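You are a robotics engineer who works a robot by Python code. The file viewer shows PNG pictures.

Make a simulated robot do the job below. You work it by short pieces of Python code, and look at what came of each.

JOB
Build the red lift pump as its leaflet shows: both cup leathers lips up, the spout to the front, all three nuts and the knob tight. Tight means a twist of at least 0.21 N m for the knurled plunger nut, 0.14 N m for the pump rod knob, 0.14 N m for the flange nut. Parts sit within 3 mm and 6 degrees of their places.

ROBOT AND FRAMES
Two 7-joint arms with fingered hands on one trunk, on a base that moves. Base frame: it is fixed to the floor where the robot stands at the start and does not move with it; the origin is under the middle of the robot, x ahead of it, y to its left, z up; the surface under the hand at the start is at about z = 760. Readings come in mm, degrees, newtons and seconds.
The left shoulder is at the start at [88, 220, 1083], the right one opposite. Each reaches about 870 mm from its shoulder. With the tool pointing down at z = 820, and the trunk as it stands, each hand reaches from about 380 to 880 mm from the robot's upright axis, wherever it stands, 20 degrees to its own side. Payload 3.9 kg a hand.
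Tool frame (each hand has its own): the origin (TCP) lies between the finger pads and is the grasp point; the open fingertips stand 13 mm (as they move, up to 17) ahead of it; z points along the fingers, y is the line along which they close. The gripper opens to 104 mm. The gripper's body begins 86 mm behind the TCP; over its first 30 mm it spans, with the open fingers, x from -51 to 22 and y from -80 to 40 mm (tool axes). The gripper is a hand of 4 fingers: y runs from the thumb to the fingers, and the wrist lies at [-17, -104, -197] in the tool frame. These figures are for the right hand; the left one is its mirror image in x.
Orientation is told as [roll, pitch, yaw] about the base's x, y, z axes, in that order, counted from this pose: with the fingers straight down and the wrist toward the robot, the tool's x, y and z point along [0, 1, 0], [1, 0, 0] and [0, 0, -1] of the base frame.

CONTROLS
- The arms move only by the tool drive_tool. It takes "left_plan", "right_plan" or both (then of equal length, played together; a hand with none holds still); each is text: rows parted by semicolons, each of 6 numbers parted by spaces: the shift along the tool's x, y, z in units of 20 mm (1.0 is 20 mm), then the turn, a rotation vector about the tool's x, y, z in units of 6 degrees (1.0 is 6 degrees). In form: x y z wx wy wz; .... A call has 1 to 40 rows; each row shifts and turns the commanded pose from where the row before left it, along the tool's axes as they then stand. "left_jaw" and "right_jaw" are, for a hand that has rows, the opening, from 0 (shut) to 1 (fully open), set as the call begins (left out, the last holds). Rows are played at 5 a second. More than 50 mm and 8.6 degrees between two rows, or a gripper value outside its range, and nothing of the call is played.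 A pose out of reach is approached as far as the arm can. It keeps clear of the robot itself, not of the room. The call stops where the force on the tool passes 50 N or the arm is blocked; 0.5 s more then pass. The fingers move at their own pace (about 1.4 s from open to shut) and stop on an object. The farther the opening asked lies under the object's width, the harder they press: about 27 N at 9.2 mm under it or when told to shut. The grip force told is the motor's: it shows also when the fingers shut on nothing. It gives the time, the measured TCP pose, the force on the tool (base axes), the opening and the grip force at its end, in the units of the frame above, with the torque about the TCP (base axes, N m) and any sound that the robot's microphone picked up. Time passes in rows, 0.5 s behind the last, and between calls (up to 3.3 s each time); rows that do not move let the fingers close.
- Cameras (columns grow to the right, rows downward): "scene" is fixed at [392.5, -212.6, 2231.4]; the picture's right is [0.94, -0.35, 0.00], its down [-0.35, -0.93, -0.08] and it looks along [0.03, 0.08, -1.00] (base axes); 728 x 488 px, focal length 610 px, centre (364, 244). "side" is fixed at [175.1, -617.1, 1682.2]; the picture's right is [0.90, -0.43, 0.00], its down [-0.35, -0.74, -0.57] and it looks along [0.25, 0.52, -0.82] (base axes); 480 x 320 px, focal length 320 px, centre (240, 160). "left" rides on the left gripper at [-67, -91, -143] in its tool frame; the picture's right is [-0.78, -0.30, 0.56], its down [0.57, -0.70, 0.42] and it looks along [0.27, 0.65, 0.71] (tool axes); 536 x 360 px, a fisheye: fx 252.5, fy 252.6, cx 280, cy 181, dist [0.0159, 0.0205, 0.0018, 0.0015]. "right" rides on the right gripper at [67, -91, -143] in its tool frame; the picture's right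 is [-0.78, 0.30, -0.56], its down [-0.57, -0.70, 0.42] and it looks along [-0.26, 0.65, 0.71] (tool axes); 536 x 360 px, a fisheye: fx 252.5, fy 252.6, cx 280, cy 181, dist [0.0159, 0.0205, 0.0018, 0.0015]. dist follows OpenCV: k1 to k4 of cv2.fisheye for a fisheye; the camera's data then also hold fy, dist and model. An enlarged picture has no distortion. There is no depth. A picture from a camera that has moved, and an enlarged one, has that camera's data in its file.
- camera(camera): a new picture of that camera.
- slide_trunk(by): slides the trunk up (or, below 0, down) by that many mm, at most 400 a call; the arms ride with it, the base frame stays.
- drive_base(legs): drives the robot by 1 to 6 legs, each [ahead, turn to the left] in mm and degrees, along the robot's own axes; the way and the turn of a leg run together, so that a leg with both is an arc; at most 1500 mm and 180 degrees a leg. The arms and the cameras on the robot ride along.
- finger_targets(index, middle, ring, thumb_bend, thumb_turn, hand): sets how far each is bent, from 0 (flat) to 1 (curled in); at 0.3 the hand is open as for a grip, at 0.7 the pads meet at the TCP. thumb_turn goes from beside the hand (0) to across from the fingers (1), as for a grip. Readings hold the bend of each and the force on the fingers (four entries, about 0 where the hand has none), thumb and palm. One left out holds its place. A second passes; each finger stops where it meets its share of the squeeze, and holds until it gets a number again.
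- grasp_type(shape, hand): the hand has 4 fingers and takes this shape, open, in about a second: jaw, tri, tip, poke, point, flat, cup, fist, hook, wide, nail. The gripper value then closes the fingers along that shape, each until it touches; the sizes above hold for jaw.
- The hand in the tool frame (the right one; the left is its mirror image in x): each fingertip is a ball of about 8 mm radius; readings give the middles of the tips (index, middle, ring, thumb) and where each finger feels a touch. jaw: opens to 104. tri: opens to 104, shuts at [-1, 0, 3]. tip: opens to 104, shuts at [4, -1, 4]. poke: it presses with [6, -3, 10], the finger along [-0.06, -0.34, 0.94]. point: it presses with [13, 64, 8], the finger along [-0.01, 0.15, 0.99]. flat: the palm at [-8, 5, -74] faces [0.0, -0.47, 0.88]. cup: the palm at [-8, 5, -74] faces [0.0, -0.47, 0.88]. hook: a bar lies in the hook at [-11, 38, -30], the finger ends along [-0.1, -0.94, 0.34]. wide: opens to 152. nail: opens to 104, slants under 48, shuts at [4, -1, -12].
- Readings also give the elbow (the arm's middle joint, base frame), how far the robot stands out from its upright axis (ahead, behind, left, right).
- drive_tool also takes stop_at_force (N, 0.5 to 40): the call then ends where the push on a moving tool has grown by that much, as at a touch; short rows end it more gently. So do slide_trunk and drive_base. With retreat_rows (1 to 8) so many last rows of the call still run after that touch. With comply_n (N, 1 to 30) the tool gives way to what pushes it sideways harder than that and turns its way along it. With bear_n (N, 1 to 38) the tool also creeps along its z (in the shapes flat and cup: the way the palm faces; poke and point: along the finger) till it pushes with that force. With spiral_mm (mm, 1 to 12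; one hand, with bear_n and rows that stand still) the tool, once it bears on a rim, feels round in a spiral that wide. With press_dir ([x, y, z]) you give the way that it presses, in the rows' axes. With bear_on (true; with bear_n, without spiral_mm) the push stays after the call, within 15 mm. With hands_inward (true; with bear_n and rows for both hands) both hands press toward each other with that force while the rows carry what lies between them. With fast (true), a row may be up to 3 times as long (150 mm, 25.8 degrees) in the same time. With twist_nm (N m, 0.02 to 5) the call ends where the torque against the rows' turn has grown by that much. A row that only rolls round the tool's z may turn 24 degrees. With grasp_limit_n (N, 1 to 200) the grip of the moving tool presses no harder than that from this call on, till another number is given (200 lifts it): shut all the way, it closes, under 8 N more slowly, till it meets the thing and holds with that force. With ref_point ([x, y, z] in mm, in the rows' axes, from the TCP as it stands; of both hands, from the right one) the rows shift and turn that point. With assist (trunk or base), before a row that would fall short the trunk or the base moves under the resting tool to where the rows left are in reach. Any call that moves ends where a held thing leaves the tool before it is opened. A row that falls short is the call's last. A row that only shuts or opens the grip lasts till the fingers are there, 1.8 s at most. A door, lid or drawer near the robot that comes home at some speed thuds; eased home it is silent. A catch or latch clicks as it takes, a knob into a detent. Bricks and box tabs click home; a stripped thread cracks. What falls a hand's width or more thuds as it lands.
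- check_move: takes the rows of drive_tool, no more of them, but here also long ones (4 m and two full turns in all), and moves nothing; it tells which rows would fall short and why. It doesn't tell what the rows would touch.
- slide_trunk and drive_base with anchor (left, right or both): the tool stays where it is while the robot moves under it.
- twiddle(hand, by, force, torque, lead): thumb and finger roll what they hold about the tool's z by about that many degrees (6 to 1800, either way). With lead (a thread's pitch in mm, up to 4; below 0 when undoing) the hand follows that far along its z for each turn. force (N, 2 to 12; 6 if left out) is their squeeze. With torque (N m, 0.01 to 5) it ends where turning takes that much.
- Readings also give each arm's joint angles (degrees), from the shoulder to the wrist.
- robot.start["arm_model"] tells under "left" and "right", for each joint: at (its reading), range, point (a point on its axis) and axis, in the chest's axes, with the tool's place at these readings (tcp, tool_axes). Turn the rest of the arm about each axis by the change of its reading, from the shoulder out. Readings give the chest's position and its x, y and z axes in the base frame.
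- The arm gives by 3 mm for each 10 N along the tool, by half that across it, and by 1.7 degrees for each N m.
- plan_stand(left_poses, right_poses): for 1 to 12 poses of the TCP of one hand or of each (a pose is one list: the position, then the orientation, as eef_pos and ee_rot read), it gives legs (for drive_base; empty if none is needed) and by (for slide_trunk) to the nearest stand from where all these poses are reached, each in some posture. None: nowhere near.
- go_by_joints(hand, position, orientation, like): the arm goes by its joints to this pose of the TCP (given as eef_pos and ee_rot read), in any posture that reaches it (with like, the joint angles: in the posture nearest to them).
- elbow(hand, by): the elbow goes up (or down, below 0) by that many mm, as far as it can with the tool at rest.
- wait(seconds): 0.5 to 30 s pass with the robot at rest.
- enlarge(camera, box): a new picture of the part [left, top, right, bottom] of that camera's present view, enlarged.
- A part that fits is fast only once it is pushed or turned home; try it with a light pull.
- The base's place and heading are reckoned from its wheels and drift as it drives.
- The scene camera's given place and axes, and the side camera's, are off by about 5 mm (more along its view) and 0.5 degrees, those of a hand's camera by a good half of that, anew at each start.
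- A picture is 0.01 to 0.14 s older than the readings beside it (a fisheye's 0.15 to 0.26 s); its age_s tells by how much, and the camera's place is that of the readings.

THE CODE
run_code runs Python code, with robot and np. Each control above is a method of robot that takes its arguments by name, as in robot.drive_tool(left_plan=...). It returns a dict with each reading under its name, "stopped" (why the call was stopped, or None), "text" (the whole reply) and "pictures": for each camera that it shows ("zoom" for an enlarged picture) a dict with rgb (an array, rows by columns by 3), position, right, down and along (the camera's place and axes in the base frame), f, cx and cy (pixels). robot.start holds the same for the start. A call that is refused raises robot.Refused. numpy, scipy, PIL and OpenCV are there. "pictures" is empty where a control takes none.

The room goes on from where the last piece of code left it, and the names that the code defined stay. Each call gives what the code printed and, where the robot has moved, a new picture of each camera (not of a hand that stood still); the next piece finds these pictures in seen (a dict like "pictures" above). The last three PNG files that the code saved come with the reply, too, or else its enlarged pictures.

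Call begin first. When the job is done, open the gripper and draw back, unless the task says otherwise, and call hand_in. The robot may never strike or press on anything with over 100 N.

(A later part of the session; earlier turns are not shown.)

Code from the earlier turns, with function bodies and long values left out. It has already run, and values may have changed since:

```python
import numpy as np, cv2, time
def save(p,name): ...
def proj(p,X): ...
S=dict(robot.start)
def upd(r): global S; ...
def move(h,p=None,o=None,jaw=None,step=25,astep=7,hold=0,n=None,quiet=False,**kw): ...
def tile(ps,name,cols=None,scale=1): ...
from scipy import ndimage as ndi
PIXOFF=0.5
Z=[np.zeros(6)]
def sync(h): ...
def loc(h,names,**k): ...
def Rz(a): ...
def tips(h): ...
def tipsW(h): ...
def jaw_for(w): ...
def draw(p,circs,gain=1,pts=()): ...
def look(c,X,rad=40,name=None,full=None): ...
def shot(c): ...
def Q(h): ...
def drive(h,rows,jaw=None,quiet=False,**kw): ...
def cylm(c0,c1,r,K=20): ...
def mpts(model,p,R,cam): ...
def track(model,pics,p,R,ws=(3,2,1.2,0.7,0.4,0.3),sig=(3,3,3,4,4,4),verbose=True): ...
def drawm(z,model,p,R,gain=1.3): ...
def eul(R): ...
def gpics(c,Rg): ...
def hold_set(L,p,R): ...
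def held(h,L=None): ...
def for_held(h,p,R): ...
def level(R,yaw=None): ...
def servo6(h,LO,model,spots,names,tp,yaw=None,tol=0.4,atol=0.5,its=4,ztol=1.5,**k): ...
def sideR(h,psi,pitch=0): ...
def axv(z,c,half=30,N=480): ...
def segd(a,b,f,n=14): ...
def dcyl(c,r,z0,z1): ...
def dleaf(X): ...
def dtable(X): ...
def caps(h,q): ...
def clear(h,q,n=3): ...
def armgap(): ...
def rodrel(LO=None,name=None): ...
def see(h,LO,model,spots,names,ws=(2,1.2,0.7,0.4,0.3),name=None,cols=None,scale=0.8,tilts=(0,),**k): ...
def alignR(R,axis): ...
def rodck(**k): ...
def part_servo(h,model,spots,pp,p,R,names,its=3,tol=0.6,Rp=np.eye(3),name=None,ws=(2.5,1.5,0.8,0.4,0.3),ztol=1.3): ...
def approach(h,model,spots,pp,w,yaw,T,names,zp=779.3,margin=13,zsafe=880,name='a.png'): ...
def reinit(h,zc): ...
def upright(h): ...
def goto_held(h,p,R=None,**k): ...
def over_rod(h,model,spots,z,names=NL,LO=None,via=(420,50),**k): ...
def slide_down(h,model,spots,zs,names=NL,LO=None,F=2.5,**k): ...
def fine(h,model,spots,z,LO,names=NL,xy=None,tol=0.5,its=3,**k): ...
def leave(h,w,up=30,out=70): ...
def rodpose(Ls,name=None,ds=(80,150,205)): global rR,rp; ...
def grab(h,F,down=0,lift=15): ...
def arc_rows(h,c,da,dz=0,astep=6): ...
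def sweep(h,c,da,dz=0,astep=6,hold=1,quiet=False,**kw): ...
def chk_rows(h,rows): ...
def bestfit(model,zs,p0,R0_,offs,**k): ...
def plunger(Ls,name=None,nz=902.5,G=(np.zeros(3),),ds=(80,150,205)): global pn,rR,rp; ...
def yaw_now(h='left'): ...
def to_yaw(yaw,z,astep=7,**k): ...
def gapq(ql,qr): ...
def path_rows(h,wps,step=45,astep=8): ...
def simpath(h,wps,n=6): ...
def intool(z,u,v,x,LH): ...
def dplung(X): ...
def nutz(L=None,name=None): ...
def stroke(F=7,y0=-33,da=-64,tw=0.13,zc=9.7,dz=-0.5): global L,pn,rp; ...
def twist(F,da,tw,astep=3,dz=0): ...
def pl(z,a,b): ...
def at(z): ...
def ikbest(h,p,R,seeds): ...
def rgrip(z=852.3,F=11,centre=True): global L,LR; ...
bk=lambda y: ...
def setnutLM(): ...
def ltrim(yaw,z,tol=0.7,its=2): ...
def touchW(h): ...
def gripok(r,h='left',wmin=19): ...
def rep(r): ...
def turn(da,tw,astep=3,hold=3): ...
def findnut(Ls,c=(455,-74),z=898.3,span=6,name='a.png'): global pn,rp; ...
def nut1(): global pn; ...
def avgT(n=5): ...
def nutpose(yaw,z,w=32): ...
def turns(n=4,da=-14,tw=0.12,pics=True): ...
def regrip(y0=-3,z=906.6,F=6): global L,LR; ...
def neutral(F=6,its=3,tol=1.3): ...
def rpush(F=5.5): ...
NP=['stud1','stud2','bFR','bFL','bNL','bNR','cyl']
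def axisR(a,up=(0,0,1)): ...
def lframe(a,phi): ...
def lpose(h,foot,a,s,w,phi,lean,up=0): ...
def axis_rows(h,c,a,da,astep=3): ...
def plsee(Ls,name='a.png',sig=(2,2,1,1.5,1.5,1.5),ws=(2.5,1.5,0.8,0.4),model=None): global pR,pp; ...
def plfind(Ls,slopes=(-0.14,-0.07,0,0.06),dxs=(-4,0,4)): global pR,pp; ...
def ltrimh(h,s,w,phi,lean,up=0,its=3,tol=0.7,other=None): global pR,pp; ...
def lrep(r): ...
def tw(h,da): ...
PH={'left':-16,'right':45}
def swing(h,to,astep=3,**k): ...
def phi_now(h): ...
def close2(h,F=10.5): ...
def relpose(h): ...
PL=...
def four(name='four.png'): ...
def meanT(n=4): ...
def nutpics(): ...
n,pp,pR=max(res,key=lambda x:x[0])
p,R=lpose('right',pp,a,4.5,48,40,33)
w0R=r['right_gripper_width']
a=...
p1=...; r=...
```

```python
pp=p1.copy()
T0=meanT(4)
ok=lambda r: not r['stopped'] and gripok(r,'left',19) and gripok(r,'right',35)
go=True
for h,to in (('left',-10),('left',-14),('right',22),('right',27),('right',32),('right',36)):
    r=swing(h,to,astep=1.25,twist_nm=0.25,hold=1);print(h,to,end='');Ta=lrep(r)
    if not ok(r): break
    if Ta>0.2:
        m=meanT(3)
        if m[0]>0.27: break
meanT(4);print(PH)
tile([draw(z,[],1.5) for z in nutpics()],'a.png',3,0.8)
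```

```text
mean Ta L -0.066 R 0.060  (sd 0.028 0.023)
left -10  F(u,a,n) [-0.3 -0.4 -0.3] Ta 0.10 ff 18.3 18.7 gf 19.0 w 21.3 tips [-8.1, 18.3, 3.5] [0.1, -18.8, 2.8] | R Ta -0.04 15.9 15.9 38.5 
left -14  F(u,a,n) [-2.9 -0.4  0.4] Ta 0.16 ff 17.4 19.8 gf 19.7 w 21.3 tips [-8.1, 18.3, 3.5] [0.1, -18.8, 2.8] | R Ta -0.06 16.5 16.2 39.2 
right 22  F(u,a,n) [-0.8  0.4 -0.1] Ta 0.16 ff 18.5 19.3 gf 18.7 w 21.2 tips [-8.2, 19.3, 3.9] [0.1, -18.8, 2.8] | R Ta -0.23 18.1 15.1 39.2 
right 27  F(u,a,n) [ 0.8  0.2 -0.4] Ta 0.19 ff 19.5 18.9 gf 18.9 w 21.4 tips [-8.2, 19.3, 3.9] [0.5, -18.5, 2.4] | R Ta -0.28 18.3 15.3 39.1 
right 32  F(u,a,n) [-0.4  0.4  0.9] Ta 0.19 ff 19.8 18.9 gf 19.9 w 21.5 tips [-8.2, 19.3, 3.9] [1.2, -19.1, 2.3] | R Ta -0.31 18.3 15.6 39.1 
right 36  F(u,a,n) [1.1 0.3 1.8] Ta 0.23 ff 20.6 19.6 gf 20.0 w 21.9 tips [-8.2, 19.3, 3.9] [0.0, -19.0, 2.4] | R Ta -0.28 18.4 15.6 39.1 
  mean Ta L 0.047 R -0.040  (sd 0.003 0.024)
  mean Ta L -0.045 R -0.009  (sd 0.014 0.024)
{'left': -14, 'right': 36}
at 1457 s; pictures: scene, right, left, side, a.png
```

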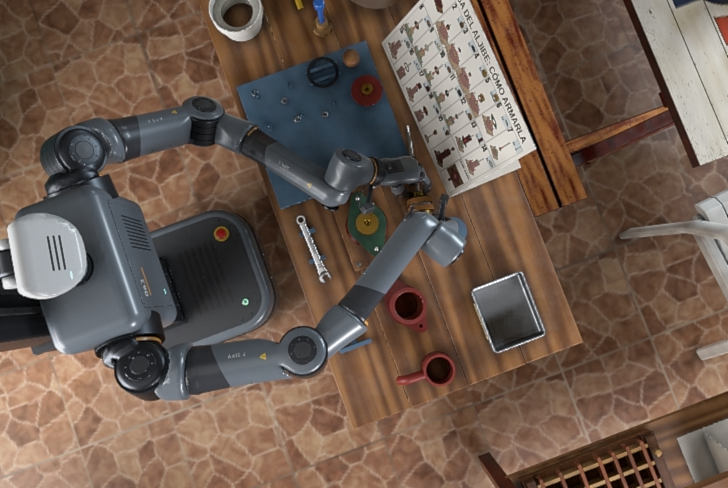

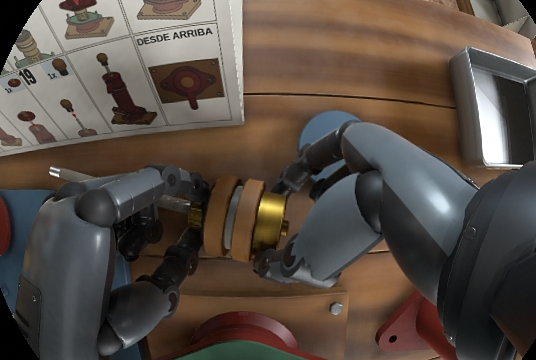

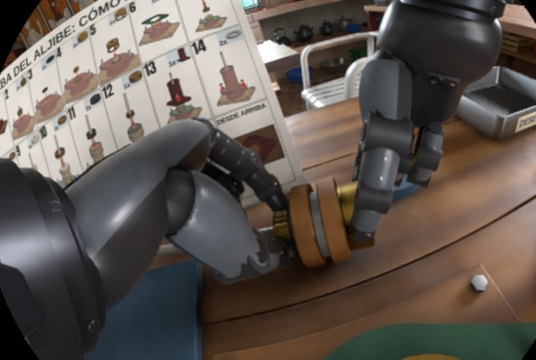

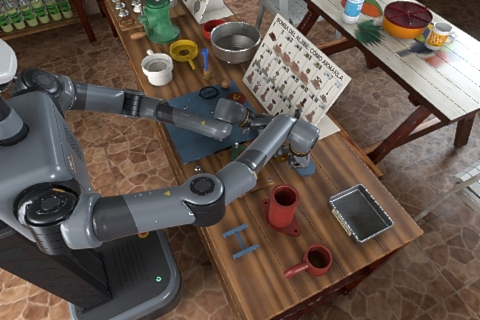

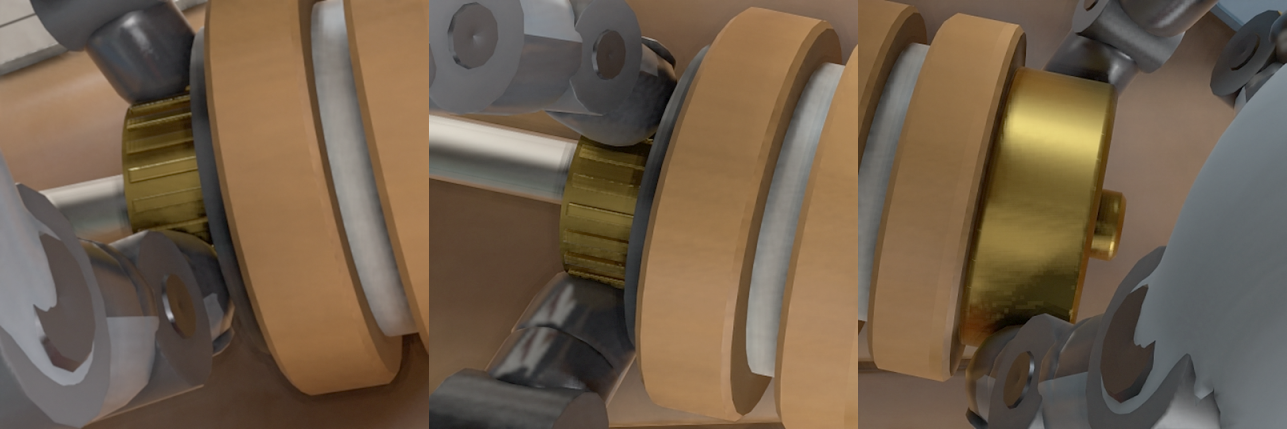

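```python
r=upd(robot.wait(seconds=0.5));lrep(r);print(S['left_touch'],S['right_touch'])
r=drive('left',Z*4,jaw=jaw_for(37),quiet=True);lrep(r)
sync('left');sync('right')
Ll=loc('left',NP);Lr=loc('right',NP)
def refind(Ls,yaws=(2,0,-2,-4),sls=(-0.11,-0.07,-0.03)):
    global pp,pR,a
    zs=[z for X in Ls for z in (X.look(pp+a*32,62),X.look(pp+a*140,85),X.look(pp+a*210,50)) if z is not None];res=[]
    for yaw in yaws:
      for sl in sls:
        aa=Rz(yaw)@np.r_[a[:2],sl];R1=axisR(aa);f=pp+a*25-R1[:,2]*25
        p1,R1=track(PL,zs,f,R1,sig=(3,3,2,2,2,3),ws=(4,2.5,1.5,0.8,0.4),verbose=False);res.append((LASTINL,p1,R1))
    n,pp,pR=max(res,key=lambda x:x[0]);plsee(Ls);a=pR[:,2].copy()
    for h in('left','right'):
        T=tipsW(h)[[0,3]];print(h,((T-pp)@lframe(a,phi_now(h))).tolist(),phi_now(h))
refind([Ll,Lr])
```

```text
F(u,a,n) [-2.8  0.5 11.4] Ta -0.00 ff 7.6 8.5 gf 5.3 w 22.4 tips [-7.9, 16.8, 3.6] [1.6, -17.6, 2.1] | R Ta -0.01 18.7 15.5 39.5 
[[-6.7, 13.4, 6.0], None, None, [2.4, -12.2, 5.1]] [[7.6, 22.3, 5.6], None, None, [0.1, -24.6, 2.7]]
  F(u,a,n) [0.5 1.1 0.9] Ta 0.02 ff 0.0 0.0 gf 0.1 w 37.5 tips [-8.7, 24.0, 4.3] [0.4, -27.2, 2.0] | R Ta -0.02 17.4 15.6 39.4 
loc left [592.96 -42.26 801.67] [-22.89 -11.33   4.82] corr [ 0.73  0.77 -0.36] {'bFR': (0.06, 0.6)}
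loc right [ 584.96 -110.37  791.99] [ 17.78  37.84 -24.55] corr [ 1.13 -2.12 -0.08] {'bFR': (0.06, 0.7)}
  plunger [ 583.15 -109.84  790.97] axis [0.171, 0.985, -0.035] tip [623.35 121.34 782.67] 202
left [[26.91496385219385, 64.31681531336888, 10.838978824018485], [-25.02074881693745, 61.047133328552704, 12.076286088849269]] -14.241253277767473
right [[28.95040046734388, 4.608579488629362, 1.223761768046055], [-28.890082166919473, 5.150326090375792, 0.8562304700965727]] 35.862604352349734
at 1461 s; pictures: scene, left, side, a.png
```

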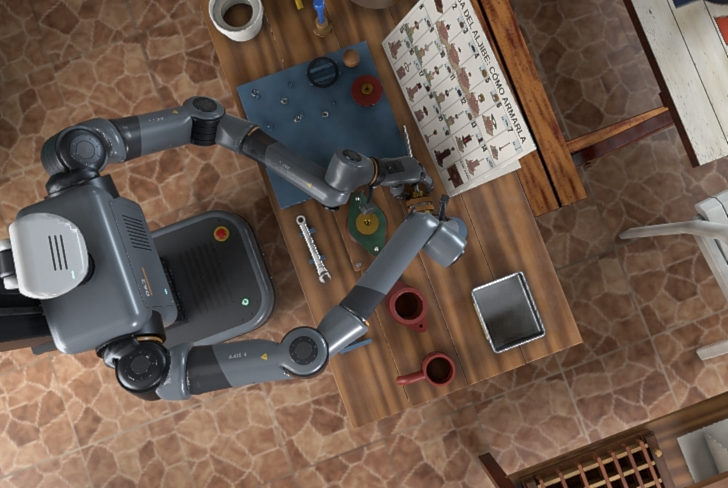

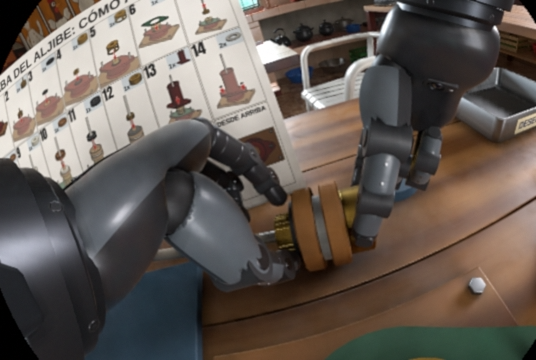

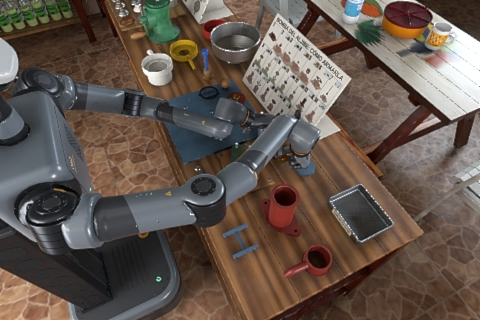

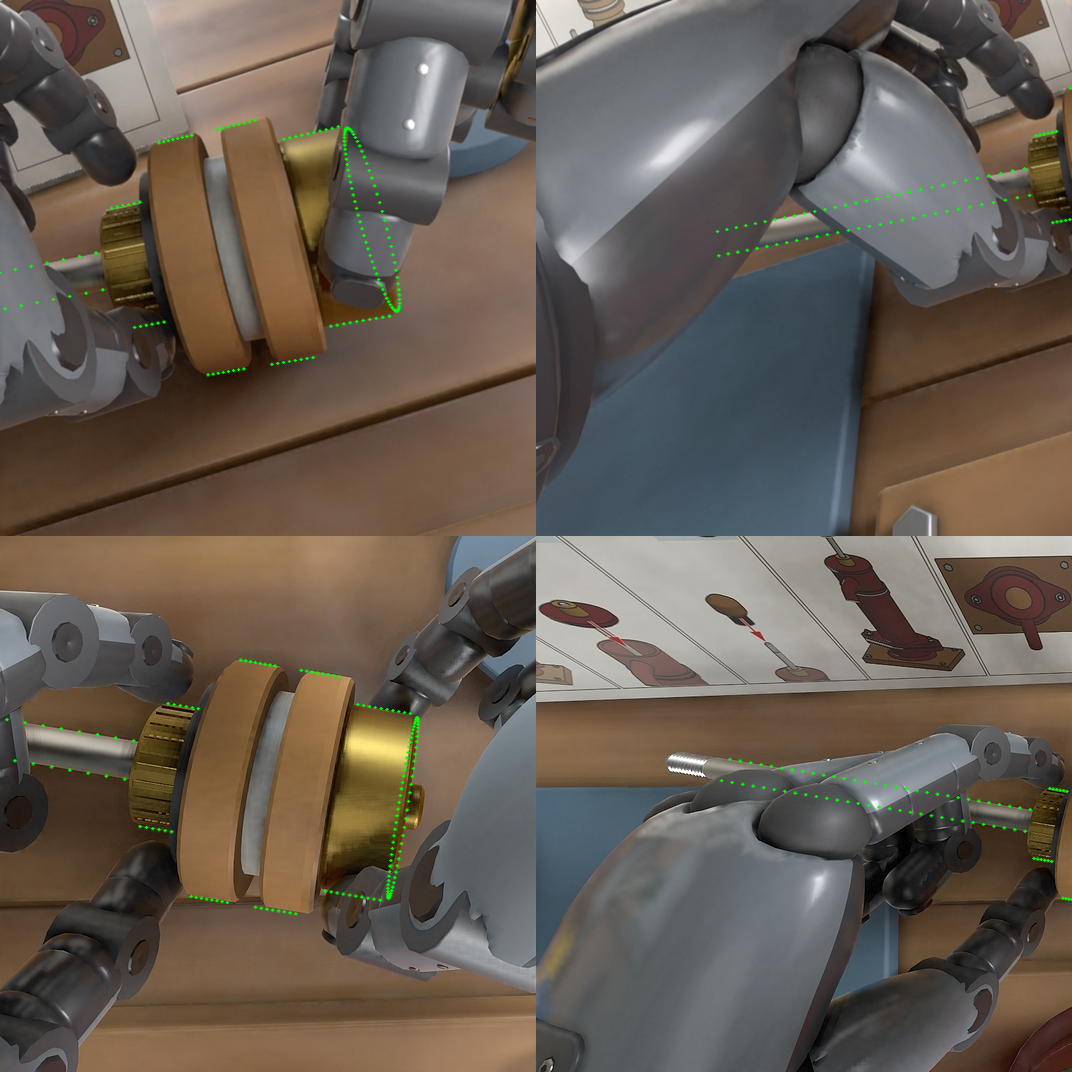

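```python
print(robot.start.get('chest_pos'),{k:v for k,v in S.items() if 'chest' in k or 'trunk' in k})
PH['left']=-14;PH['right']=35.9
for to in (-4,2,6):
    r=swing('left',to,astep=2,stop_at_force=3,hold=0);c=clear('left',Q('left'));print(to,armgap(),c)
    if r['stopped'] or c[0][0]<8: break
if not r['stopped']:
    p,R=lpose('left',pp,a,62.5,32,PH['left'],16,up=1)
    r=move('left',p,R,step=2,astep=1,hold=1,quiet=True,stop_at_force=3)
    X,zs,p1,R1=ltrimh('left',62.5,32,PH['left'],16,up=-2.0)
    print(armgap(),clear('left',Q('left')))
    r=drive('left',Z*3,jaw=0.0,grasp_limit_n=4,quiet=True);lrep(r);w0L=r['left_gripper_width'];print(S['left_touch'])
tile([draw(z,[],1.5) for z in nutpics()],'a.png',3,0.8)
```

```text
None {'trunk travel left (down, up)': [-522.0, 418.0], 'chest position': [-123.1, -1.0, 1068.9], 'chest axes': [[1.0, 0.0009, -0.0005], [-0.0009, 1.0, 0.0], [0.0005, 0.0, 1.0]]}
-4 [(54, 'cam', 'neck'), (62, 'cam', 'palm')] [(37, 'neck', 's1'), (44, 'neck', 'flange'), (45, 'palm', 's1')]
2 [(46, 'cam', 'neck'), (54, 'cam', 'palm')] [(49, 'palm', 'leaflet'), (50, 'neck', 's1'), (53, 'neck', 'flange')]
6 [(40, 'cam', 'neck'), (43, 'cam', 'cam')] [(43, 'palm', 'leaflet'), (60, 'neck', 'flange'), (60, 'neck', 's1')]
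   left err [-1.06 -1.92 -1.87] obj shift [ 0.29 -0.18  1.  ] 80 ['bFR']
   left err [ 0.49  0.9  -1.46] obj shift [ 0.93  1.17 -0.82] 81 ['bFR']
   left err [-0.35  0.76  1.62] obj shift [0.2  0.34 0.18] 76 ['bFR']
   left err [-0.36  0.63  0.36] obj shift [ 0.56  0.67 -0.46] 83 ['bFR']
[(39, 'cam', 'neck'), (44, 'cam', 'cam')] [(41, 'palm', 'leaflet'), (60, 'neck', 'flange'), (60, 'neck', 's1')]
  F(u,a,n) [2.4 2.5 9.5] Ta 0.09 ff 0.0 0.1 gf 3.7 w 16.0 tips [-7.7, 18.3, 5.8] [2.5, -24.4, 3.6] | R Ta -0.16 17.8 17.6 39.5 
[[-6.7, 13.4, 6.0], None, None, [2.4, -12.2, 5.1]]
at 1473 s; pictures: scene, left, side, a.png
```

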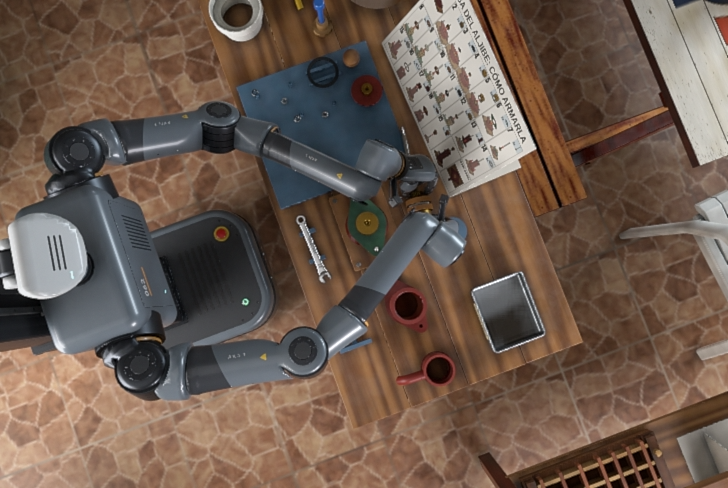

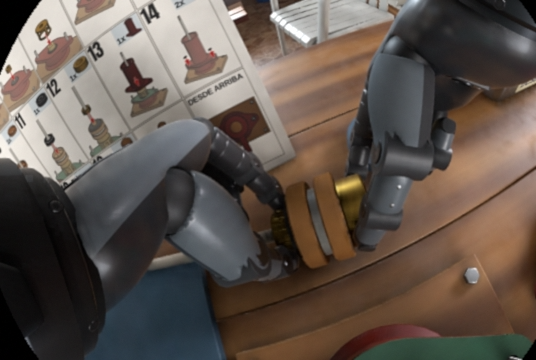

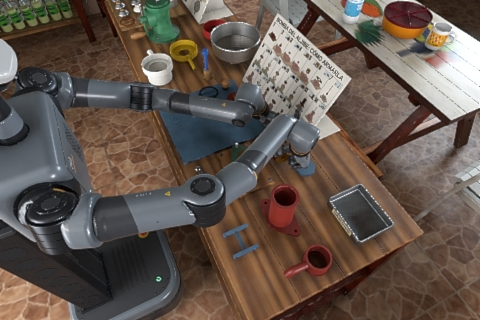

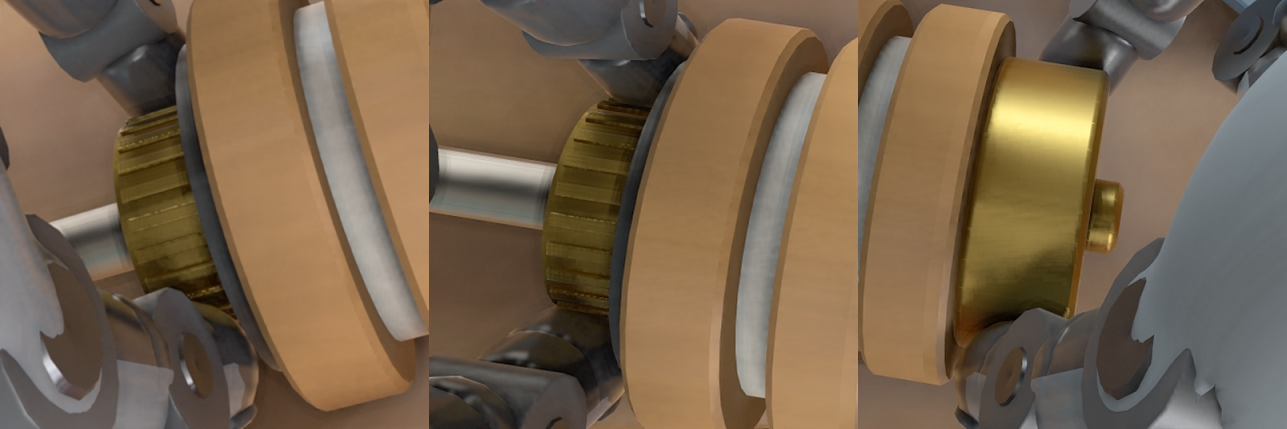

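```python
r=drive('left',Z*4,jaw=jaw_for(37),quiet=True);lrep(r)
sync('left')
Ll=loc('left',NP);Lr=loc('right',NP)
refind([Ll,Lr],yaws=(0,),sls=(-0.07,-0.03))
print(tips('left'))
tile([draw(z,[],1.6) for z in [look('left',pp+a*58,40),look('right',pp+a*62,45),look('right',pp+a*100,70)]],'b.png',3,0.9)
```

```text
F(u,a,n) [-0.6  0.9  0.4] Ta 0.01 ff 0.1 0.1 gf 0.1 w 38.8 tips [-8.9, 26.2, 3.9] [-0.3, -27.6, 3.8] | R Ta -0.04 17.9 18.3 39.4 
loc left [597.07 -42.34 793.2 ] [-16.61   7.55   2.06] corr [-1.12  0.19 -0.21] {'bFR': (0.07, 0.7)}
loc right [ 584.96 -110.11  793.5 ] [ 17.81  37.82 -24.59] corr [-1.01 -1.96  0.36] {'bFR': (0.07, 0.7), 'bFL': (0.06, 0.7)}
  plunger [ 583.03 -109.52  790.79] axis [0.155, 0.986, -0.06] tip [619.31 122.03 776.63] 186
left [[30.341082657507112, 63.995534424025536, 4.667924850321261], [-24.084854831916505, 61.629200411879545, 3.875591750981304]] 5.671683795125527
right [[27.560425668588888, 4.531708809751785, 2.6228498686986894], [-29.391459436582576, 6.573253202359667, 2.331509071071687]] 35.923568975961004
[[ -8.9  26.2   3.9]
 [ 11.   -3.3 -46.3]
 [ 30.7  -7.2 -53.9]
 [ -0.3 -27.6   3.8]]
at 1476 s; pictures: scene, left, side, a.png, b.png
```

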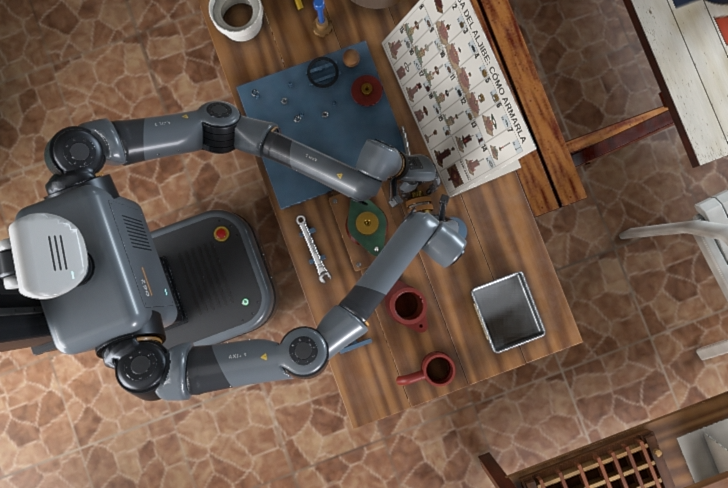

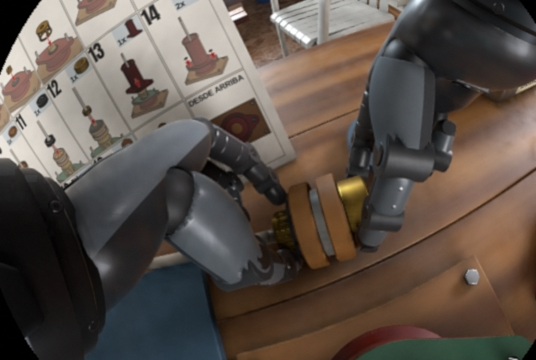

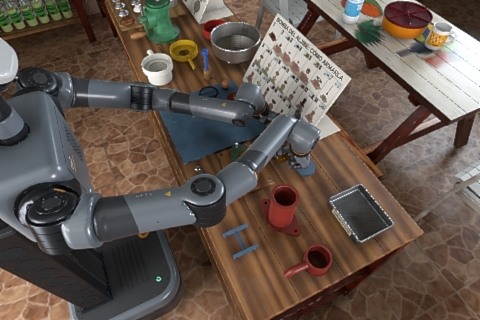

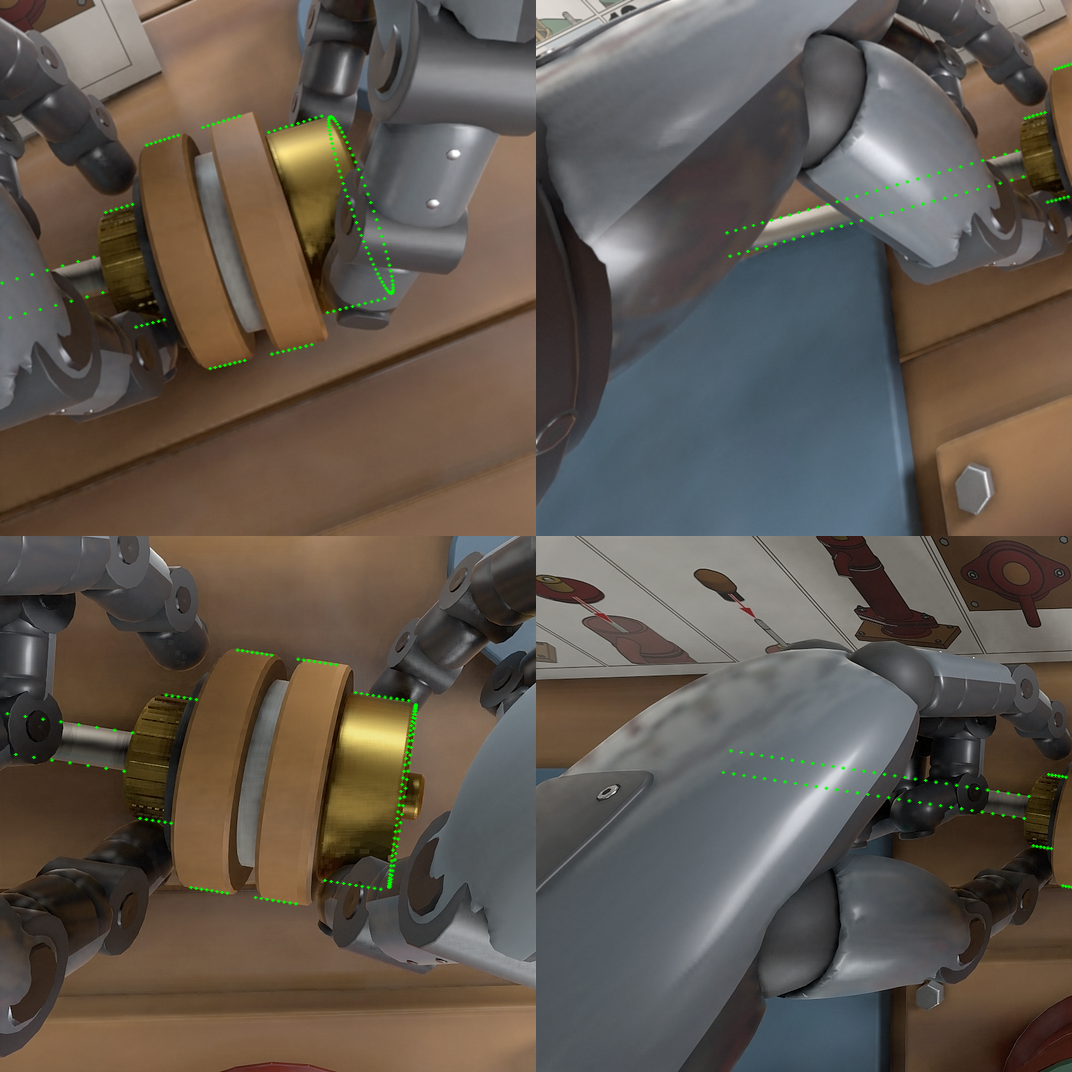

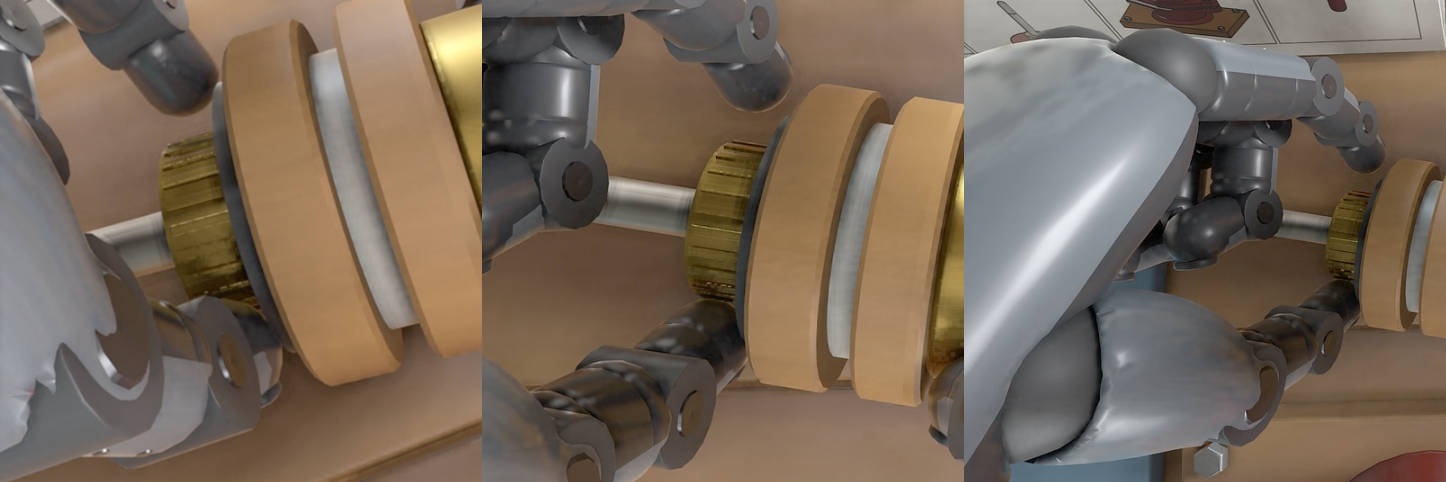

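```python
PH['left']=6
p,R=lpose('left',pp,a,63.5,32,6,16,up=-1)
r=move('left',p,R,step=2,astep=1,hold=1,quiet=True,stop_at_force=3)
X,zs,p1,R1=ltrimh('left',63.3,32,6,16,up=-1.8)
T=tipsW('left')[[0,3]];print(((T-p1)@lframe(R1[:,2],phi_now('left'))),R1[:,2])
r=drive('left',Z*5,jaw=jaw_for(29),grasp_limit_n=200,quiet=True);lrep(r)
if np.linalg.norm(r['left_contact_force'])<3.5:
    r=drive('left',Z*4,jaw=jaw_for(22.5),grasp_limit_n=200,quiet=True);lrep(r);print(r.get('left_touch'))
tile([draw(z,[],1.5) for z in nutpics()],'a.png',3,0.8)
```

```text
left err [2.63 0.79 4.07] obj shift [0.44 1.09 0.13] 74 ['bFR']
   left err [ 0.57 -0.31  0.13] obj shift [0.66 0.67 0.37] 91 ['bFR']
[[ 27.62  64.32  -3.45]
 [-26.83  62.62  -4.09]] [ 0.14  0.99 -0.03]
  F(u,a,n) [-0.4 -0.3 -0. ] Ta -0.00 ff 1.5 2.1 gf 1.2 w 27.4 tips [-8.5, 20.4, 3.8] [0.4, -22.4, 3.3] | R Ta 0.01 17.4 17.8 39.7 
  F(u,a,n) [ 0.2 -0.1  0.6] Ta 0.04 ff 11.8 11.8 gf 12.5 w 26.5 tips [-8.7, 19.4, 4.5] [1.1, -21.3, 3.1] | R Ta -0.02 16.9 17.9 39.7 
[[-7.0, 15.7, 2.9], None, None, [-1.9, -15.2, 1.7]]
at 1483 s; pictures: scene, left, side, a.png
```

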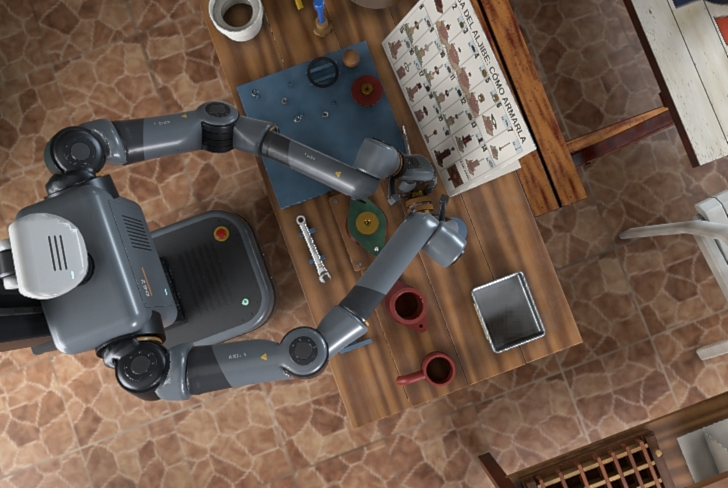

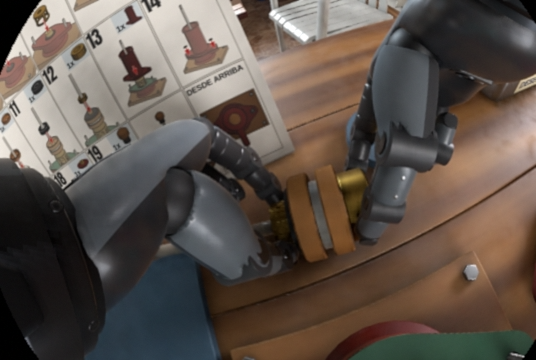

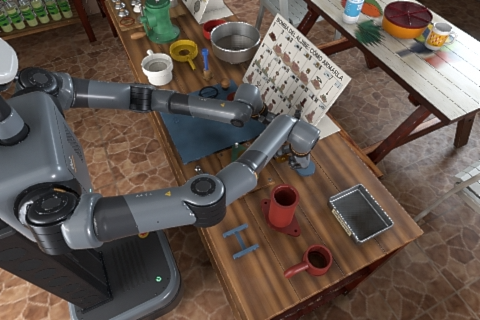

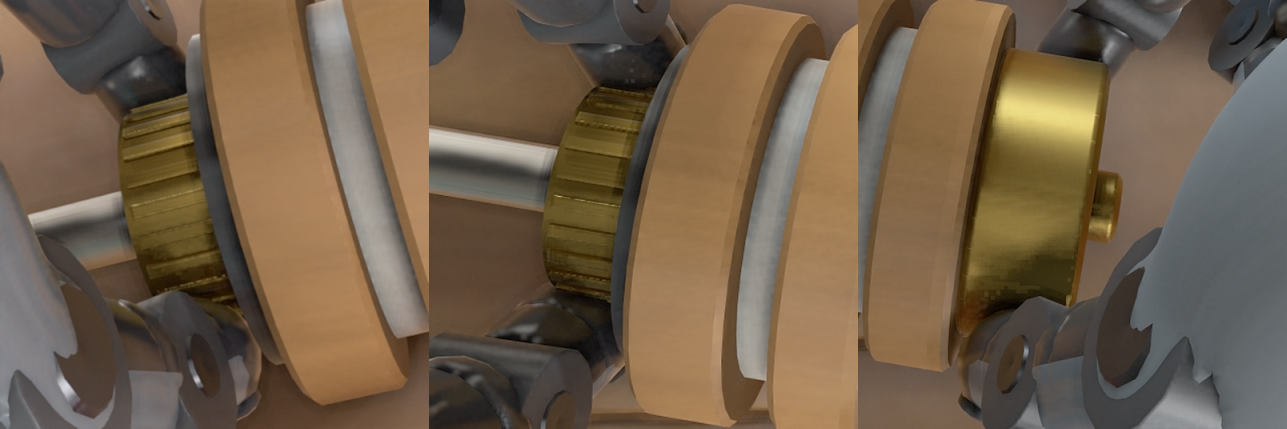

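```python
pp=p1.copy()
r=drive('left',Z*4,jaw=jaw_for(16.0),grasp_limit_n=200,quiet=True);lrep(r);print(r.get('left_touch'))
z0=nutpics()
if gripok(r,'left',21):
    for to in (-1,-6,-10,-14):
        r=swing('left',to,astep=1.7,twist_nm=0.33,hold=0);print(to,end='');Ta=lrep(r)
        if not ok(r) or Ta>0.29: break
    m=meanT(2)
print(PH)
tile([draw(z,[],1.5) for z in z0+nutpics()],'a.png',3,0.8)
```

```text
F(u,a,n) [ 0.1 -1.5  0. ] Ta 0.03 ff 18.8 18.9 gf 19.3 w 22.7 tips [-8.7, 19.4, 4.5] [1.5, -19.4, 2.4] | R Ta -0.04 17.2 18.2 39.7 
[[-8.1, 15.2, 2.8], None, None, [-1.0, -14.9, 1.7]]
-1  F(u,a,n) [-0.1 -1.4 -0.9] Ta 0.02 ff 19.8 17.8 gf 21.2 w 23.2 tips [-8.1, 17.7, 3.7] [1.5, -19.4, 2.4] | R Ta -0.02 16.9 17.2 39.1 
-6  F(u,a,n) [ 0.9 -1.3 -0.5] Ta 0.15 ff 19.4 17.6 gf 19.9 w 22.9 tips [-8.1, 17.7, 3.7] [0.8, -19.0, 3.2] | R Ta -0.10 16.0 16.2 38.9 
-10  F(u,a,n) [ 1.  -0.3  0.5] Ta 0.14 ff 19.9 18.0 gf 19.5 w 22.8 tips [-8.4, 19.2, 4.5] [0.3, -19.7, 2.1] | R Ta -0.20 16.7 16.6 39.2 
-14  F(u,a,n) [ 1.4  0.2 -0.8] Ta 0.21 ff 20.2 17.9 gf 18.9 w 22.8 tips [-8.4, 19.2, 4.5] [0.2, -18.2, 1.8] | R Ta -0.23 16.8 17.1 39.1 
  mean Ta L 0.244 R -0.224  (sd 0.016 0.025)
{'left': -14, 'right': 35.9}
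at 1492 s; pictures: scene, left, side, a.png
```

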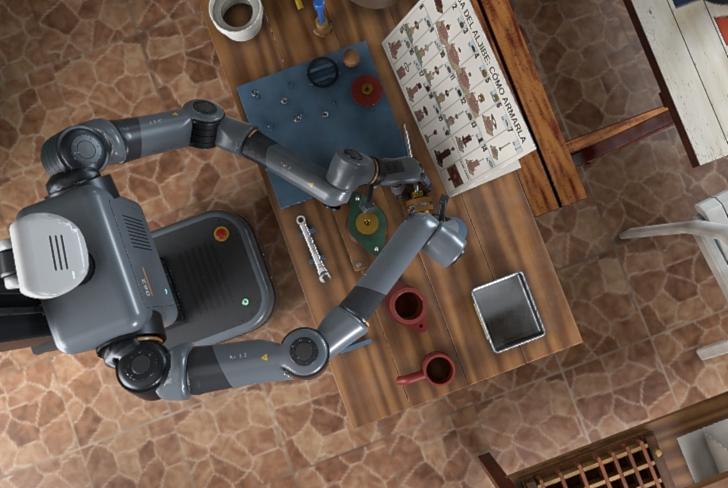

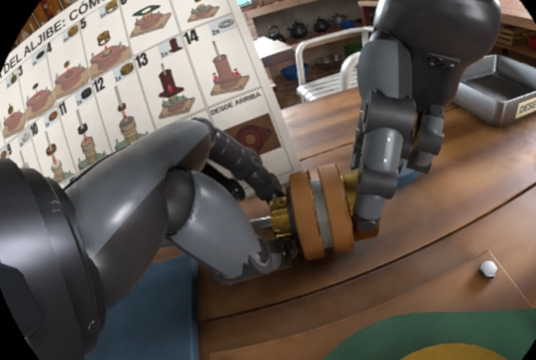

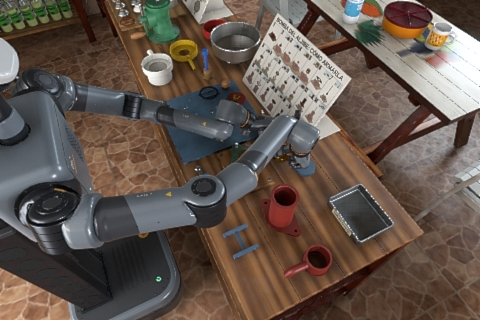

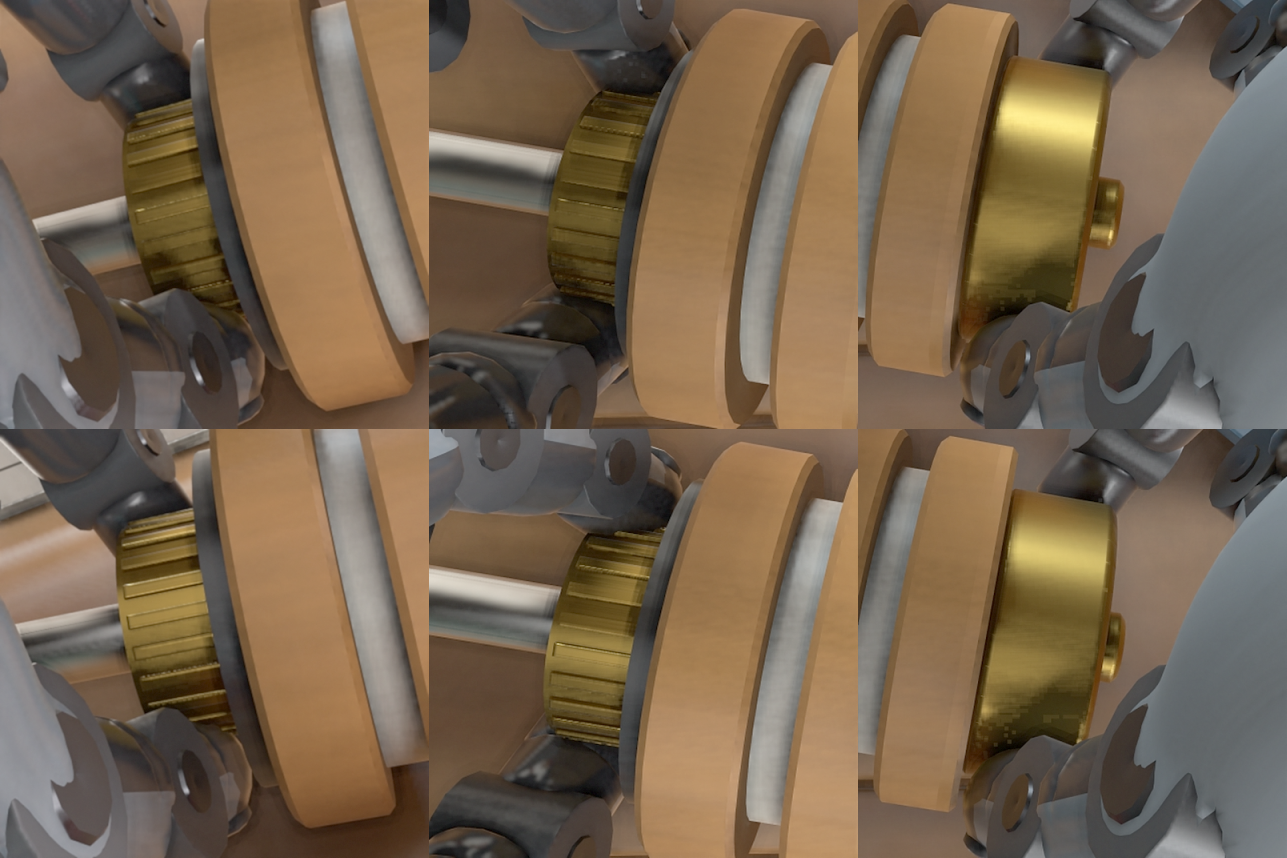

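```python
r=upd(robot.wait(seconds=0.5));lrep(r);print(clear('left',Q('left')))
for h,to in (('right',39),('right',42),('left',-17)):
    if not ok(r): break
    r=swing(h,to,astep=1.5,twist_nm=0.15,hold=0);print(h,to,end='');Ta=lrep(r)
    m=meanT(2)
    if m[0]>0.285: break
m=meanT(4);lrep(upd(robot.wait(seconds=0.5)))
print(PH,clear('left',Q('left')))
tile([draw(z,[],1.5) for z in nutpics()],'a.png',3,0.8)
```

```text
F(u,a,n) [ 1.8 -0.2 -0.6] Ta 0.25 ff 20.2 16.8 gf 19.7 w 22.8 tips [-8.4, 19.2, 4.5] [0.2, -18.2, 1.8] | R Ta -0.21 16.2 17.3 39.3 
[(15, 'neck', 's1'), (23, 'palm', 's1'), (27, 'neck', 'flange')]
right 39  F(u,a,n) [ 2.2  0.  -1.4] Ta 0.27 ff 20.9 17.0 gf 19.5 w 22.6 tips [-8.4, 19.2, 4.5] [0.2, -18.2, 1.8] | R Ta -0.27 16.4 17.4 39.1 
  mean Ta L 0.303 R -0.269  (sd 0.006 0.014)
  mean Ta L 0.297 R -0.269  (sd 0.008 0.016)
  F(u,a,n) [2.  1.2 0.1] Ta 0.28 ff 21.3 17.1 gf 20.2 w 22.7 tips [-8.4, 19.2, 4.5] [0.2, -18.2, 1.8] | R Ta -0.30 16.4 17.9 39.1 
{'left': -14, 'right': 39} [(15, 'neck', 's1'), (23, 'palm', 's1'), (26, 'neck', 'flange')]
at 1498 s; pictures: scene, side, a.png
```

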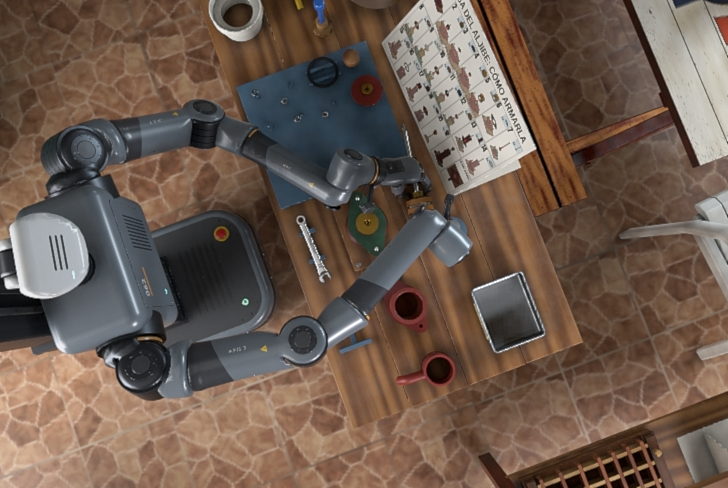

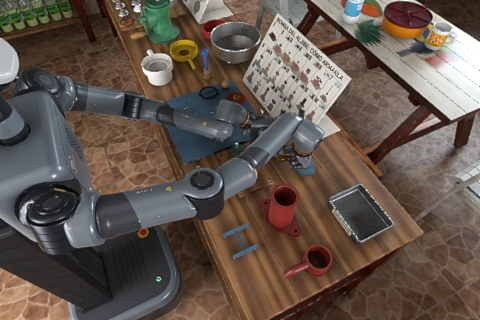

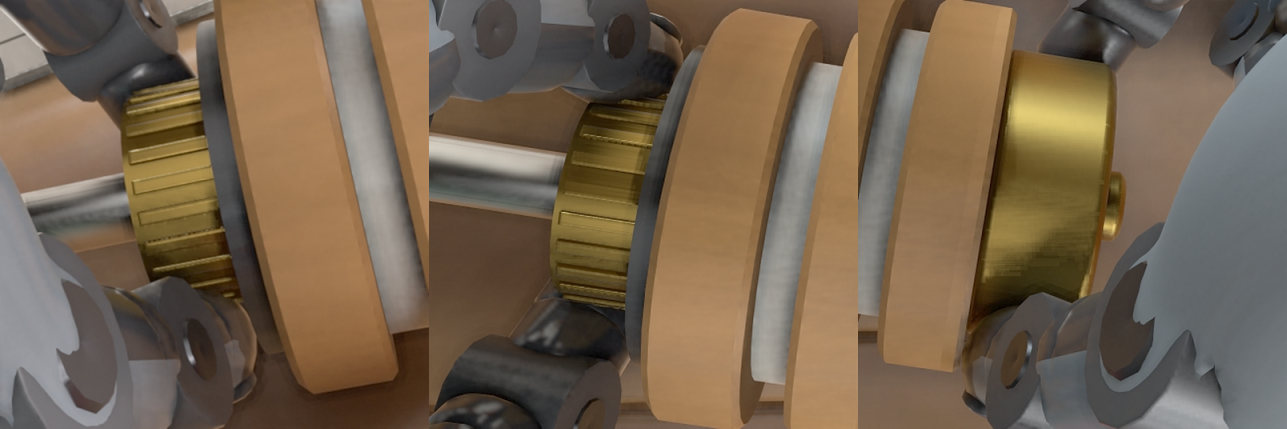

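```python
def unwrap(z,p,R,r,s0,s1,th=np.arange(-100,100,0.25),ns=24):
    Fm=lframe(R[:,2],0);ss=np.linspace(s0,s1,ns);t=np.radians(th)
    X=p+ss[:,None,None]*Fm[:,1]+r*(np.sin(t)[None,:,None]*Fm[:,0]+np.cos(t)[None,:,None]*Fm[:,2])
    uv=(proj(z,X.reshape(-1,3))-PIXOFF).reshape(ns,-1,2).astype(np.float32)
    return cv2.remap(np.asarray(z['rgb']),uv[...,0],uv[...,1],cv2.INTER_LINEAR)
z1=nutpics();rows=[]
for zz in (z0,z1):
    best=None
    for yaw in(0,-2,2):
      for sl in(-0.06,-0.02,0.03):
        R1=axisR(Rz(yaw)@np.r_[a[:2],sl]);f=pp+a*25-R1[:,2]*25
        q,Rq=track(PL,zz,f,R1,sig=(3,3,3,3,3,3),ws=(4,2.5,1.5,0.8,0.4),verbose=False)
        if best is None or LASTINL>best[0]: best=(LASTINL,q,Rq)
    n,q,Rq=best;print(n,q,Rq[:,2])
    for k in (0,1):
        q2,R2=track(PL,[zz[k]] if k==0 else zz[1:],q,Rq,sig=(1.5,1.5,1.5,.5,.5,.5),ws=(1.5,0.8,0.4),verbose=False)
        rows.append(np.vstack([unwrap(zz[k],q2,R2,16,60,67,ns=50),unwrap(zz[k],q2,R2,30.4,37,50,ns=60)]))
im=np.vstack([np.vstack([rows[i],np.full((6,800,3),255,np.uint8)]) for i in (0,2,1,3)])
im=(255*(im/255.)**0.7).astype(np.uint8)
for x in range(0,800,40): im[:6,x]=255
save(cv2.resize(im,None,fx=1.7,fy=1.7),'a.png')
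```

```text
93 [ 583.76 -107.42  791.44] [ 0.16  0.98 -0.08]
99 [ 585.26 -108.91  792.35] [ 0.14  0.99 -0.05]
at 1498 s; pictures: a.png
```

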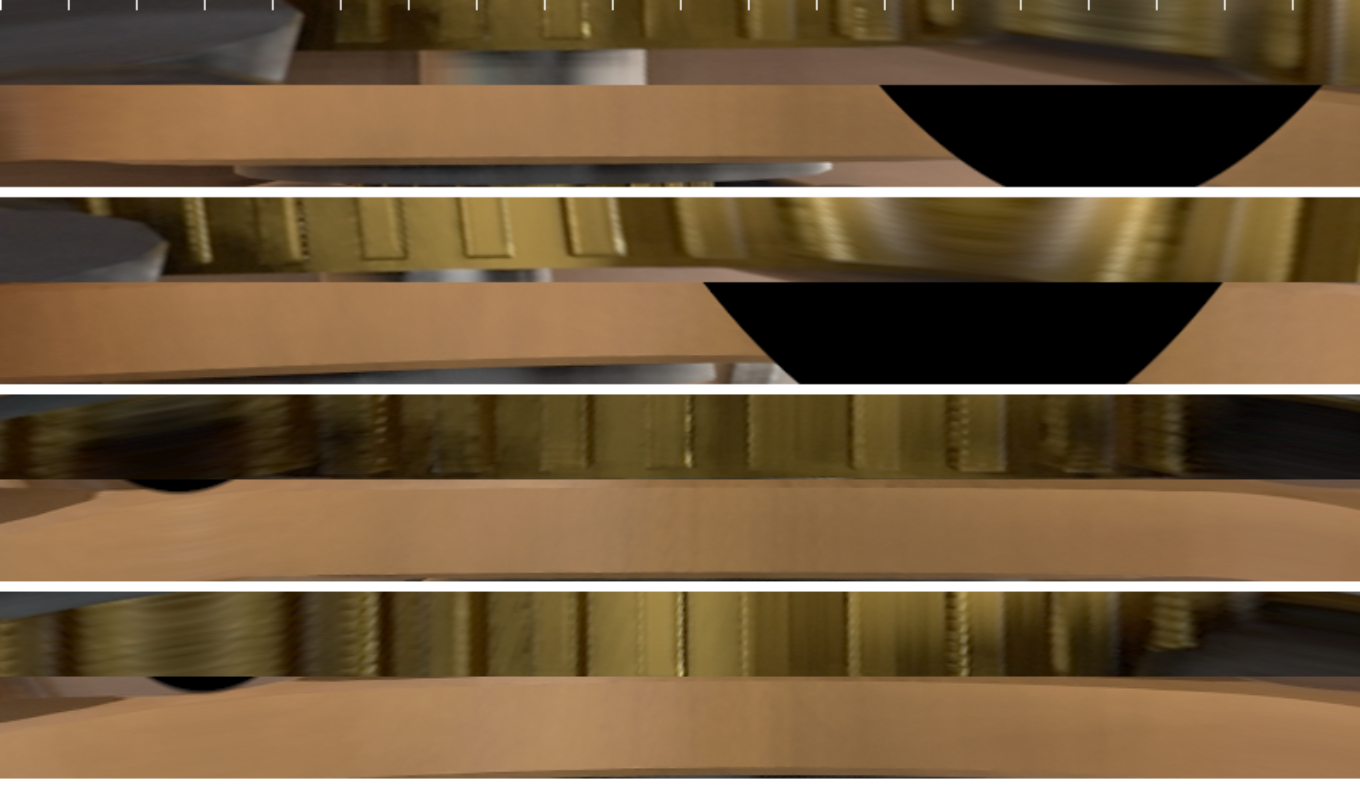

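```python
def prof(im,r0,r1):
    g=np.log(im[r0:r1].astype(float).sum(2)+1).mean(0);return g-ndi.gaussian_filter1d(g,25)
out=[]
for i,j,rg in((0,2,(120,380)),(1,3,(250,640))):
    A=prof(rows[i],62,85);B=prof(rows[j],62,85);A=ndi.gaussian_filter1d(A,1.5);B=ndi.gaussian_filter1d(B,1.5)
    cc=[(np.corrcoef(A[rg[0]:rg[1]],B[rg[0]+d:rg[1]+d])[0,1],d/4) for d in range(-90,60)]
    pk=[c for k,c in enumerate(cc[1:-1],1) if c[0]>cc[k-1][0] and c[0]>cc[k+1][0]];print([(round(c,2),d) for c,d in sorted(pk)[::-1][:4]])
    for k in (i,j):
        g=np.log(rows[k][55:95].astype(float).sum(2)+1);g=ndi.gaussian_filter(g,(2,1.2))-ndi.gaussian_filter(g,(2,25));out.append(np.clip(128+g*5000,0,255));out.append(np.full((5,800),255))
save(cv2.resize(np.vstack(out).astype(np.uint8),None,fx=1.7,fy=2.5),'a.png')
```

```text
[(np.float64(0.6), -5.5), (np.float64(0.26), -20.5), (np.float64(-0.0), 2.0), (np.float64(-0.01), 6.0)]
[(np.float64(0.51), 0.75), (np.float64(0.25), 11.0), (np.float64(0.23), -12.25), (np.float64(0.22), 7.5)]
at 1498 s; pictures: a.png
```

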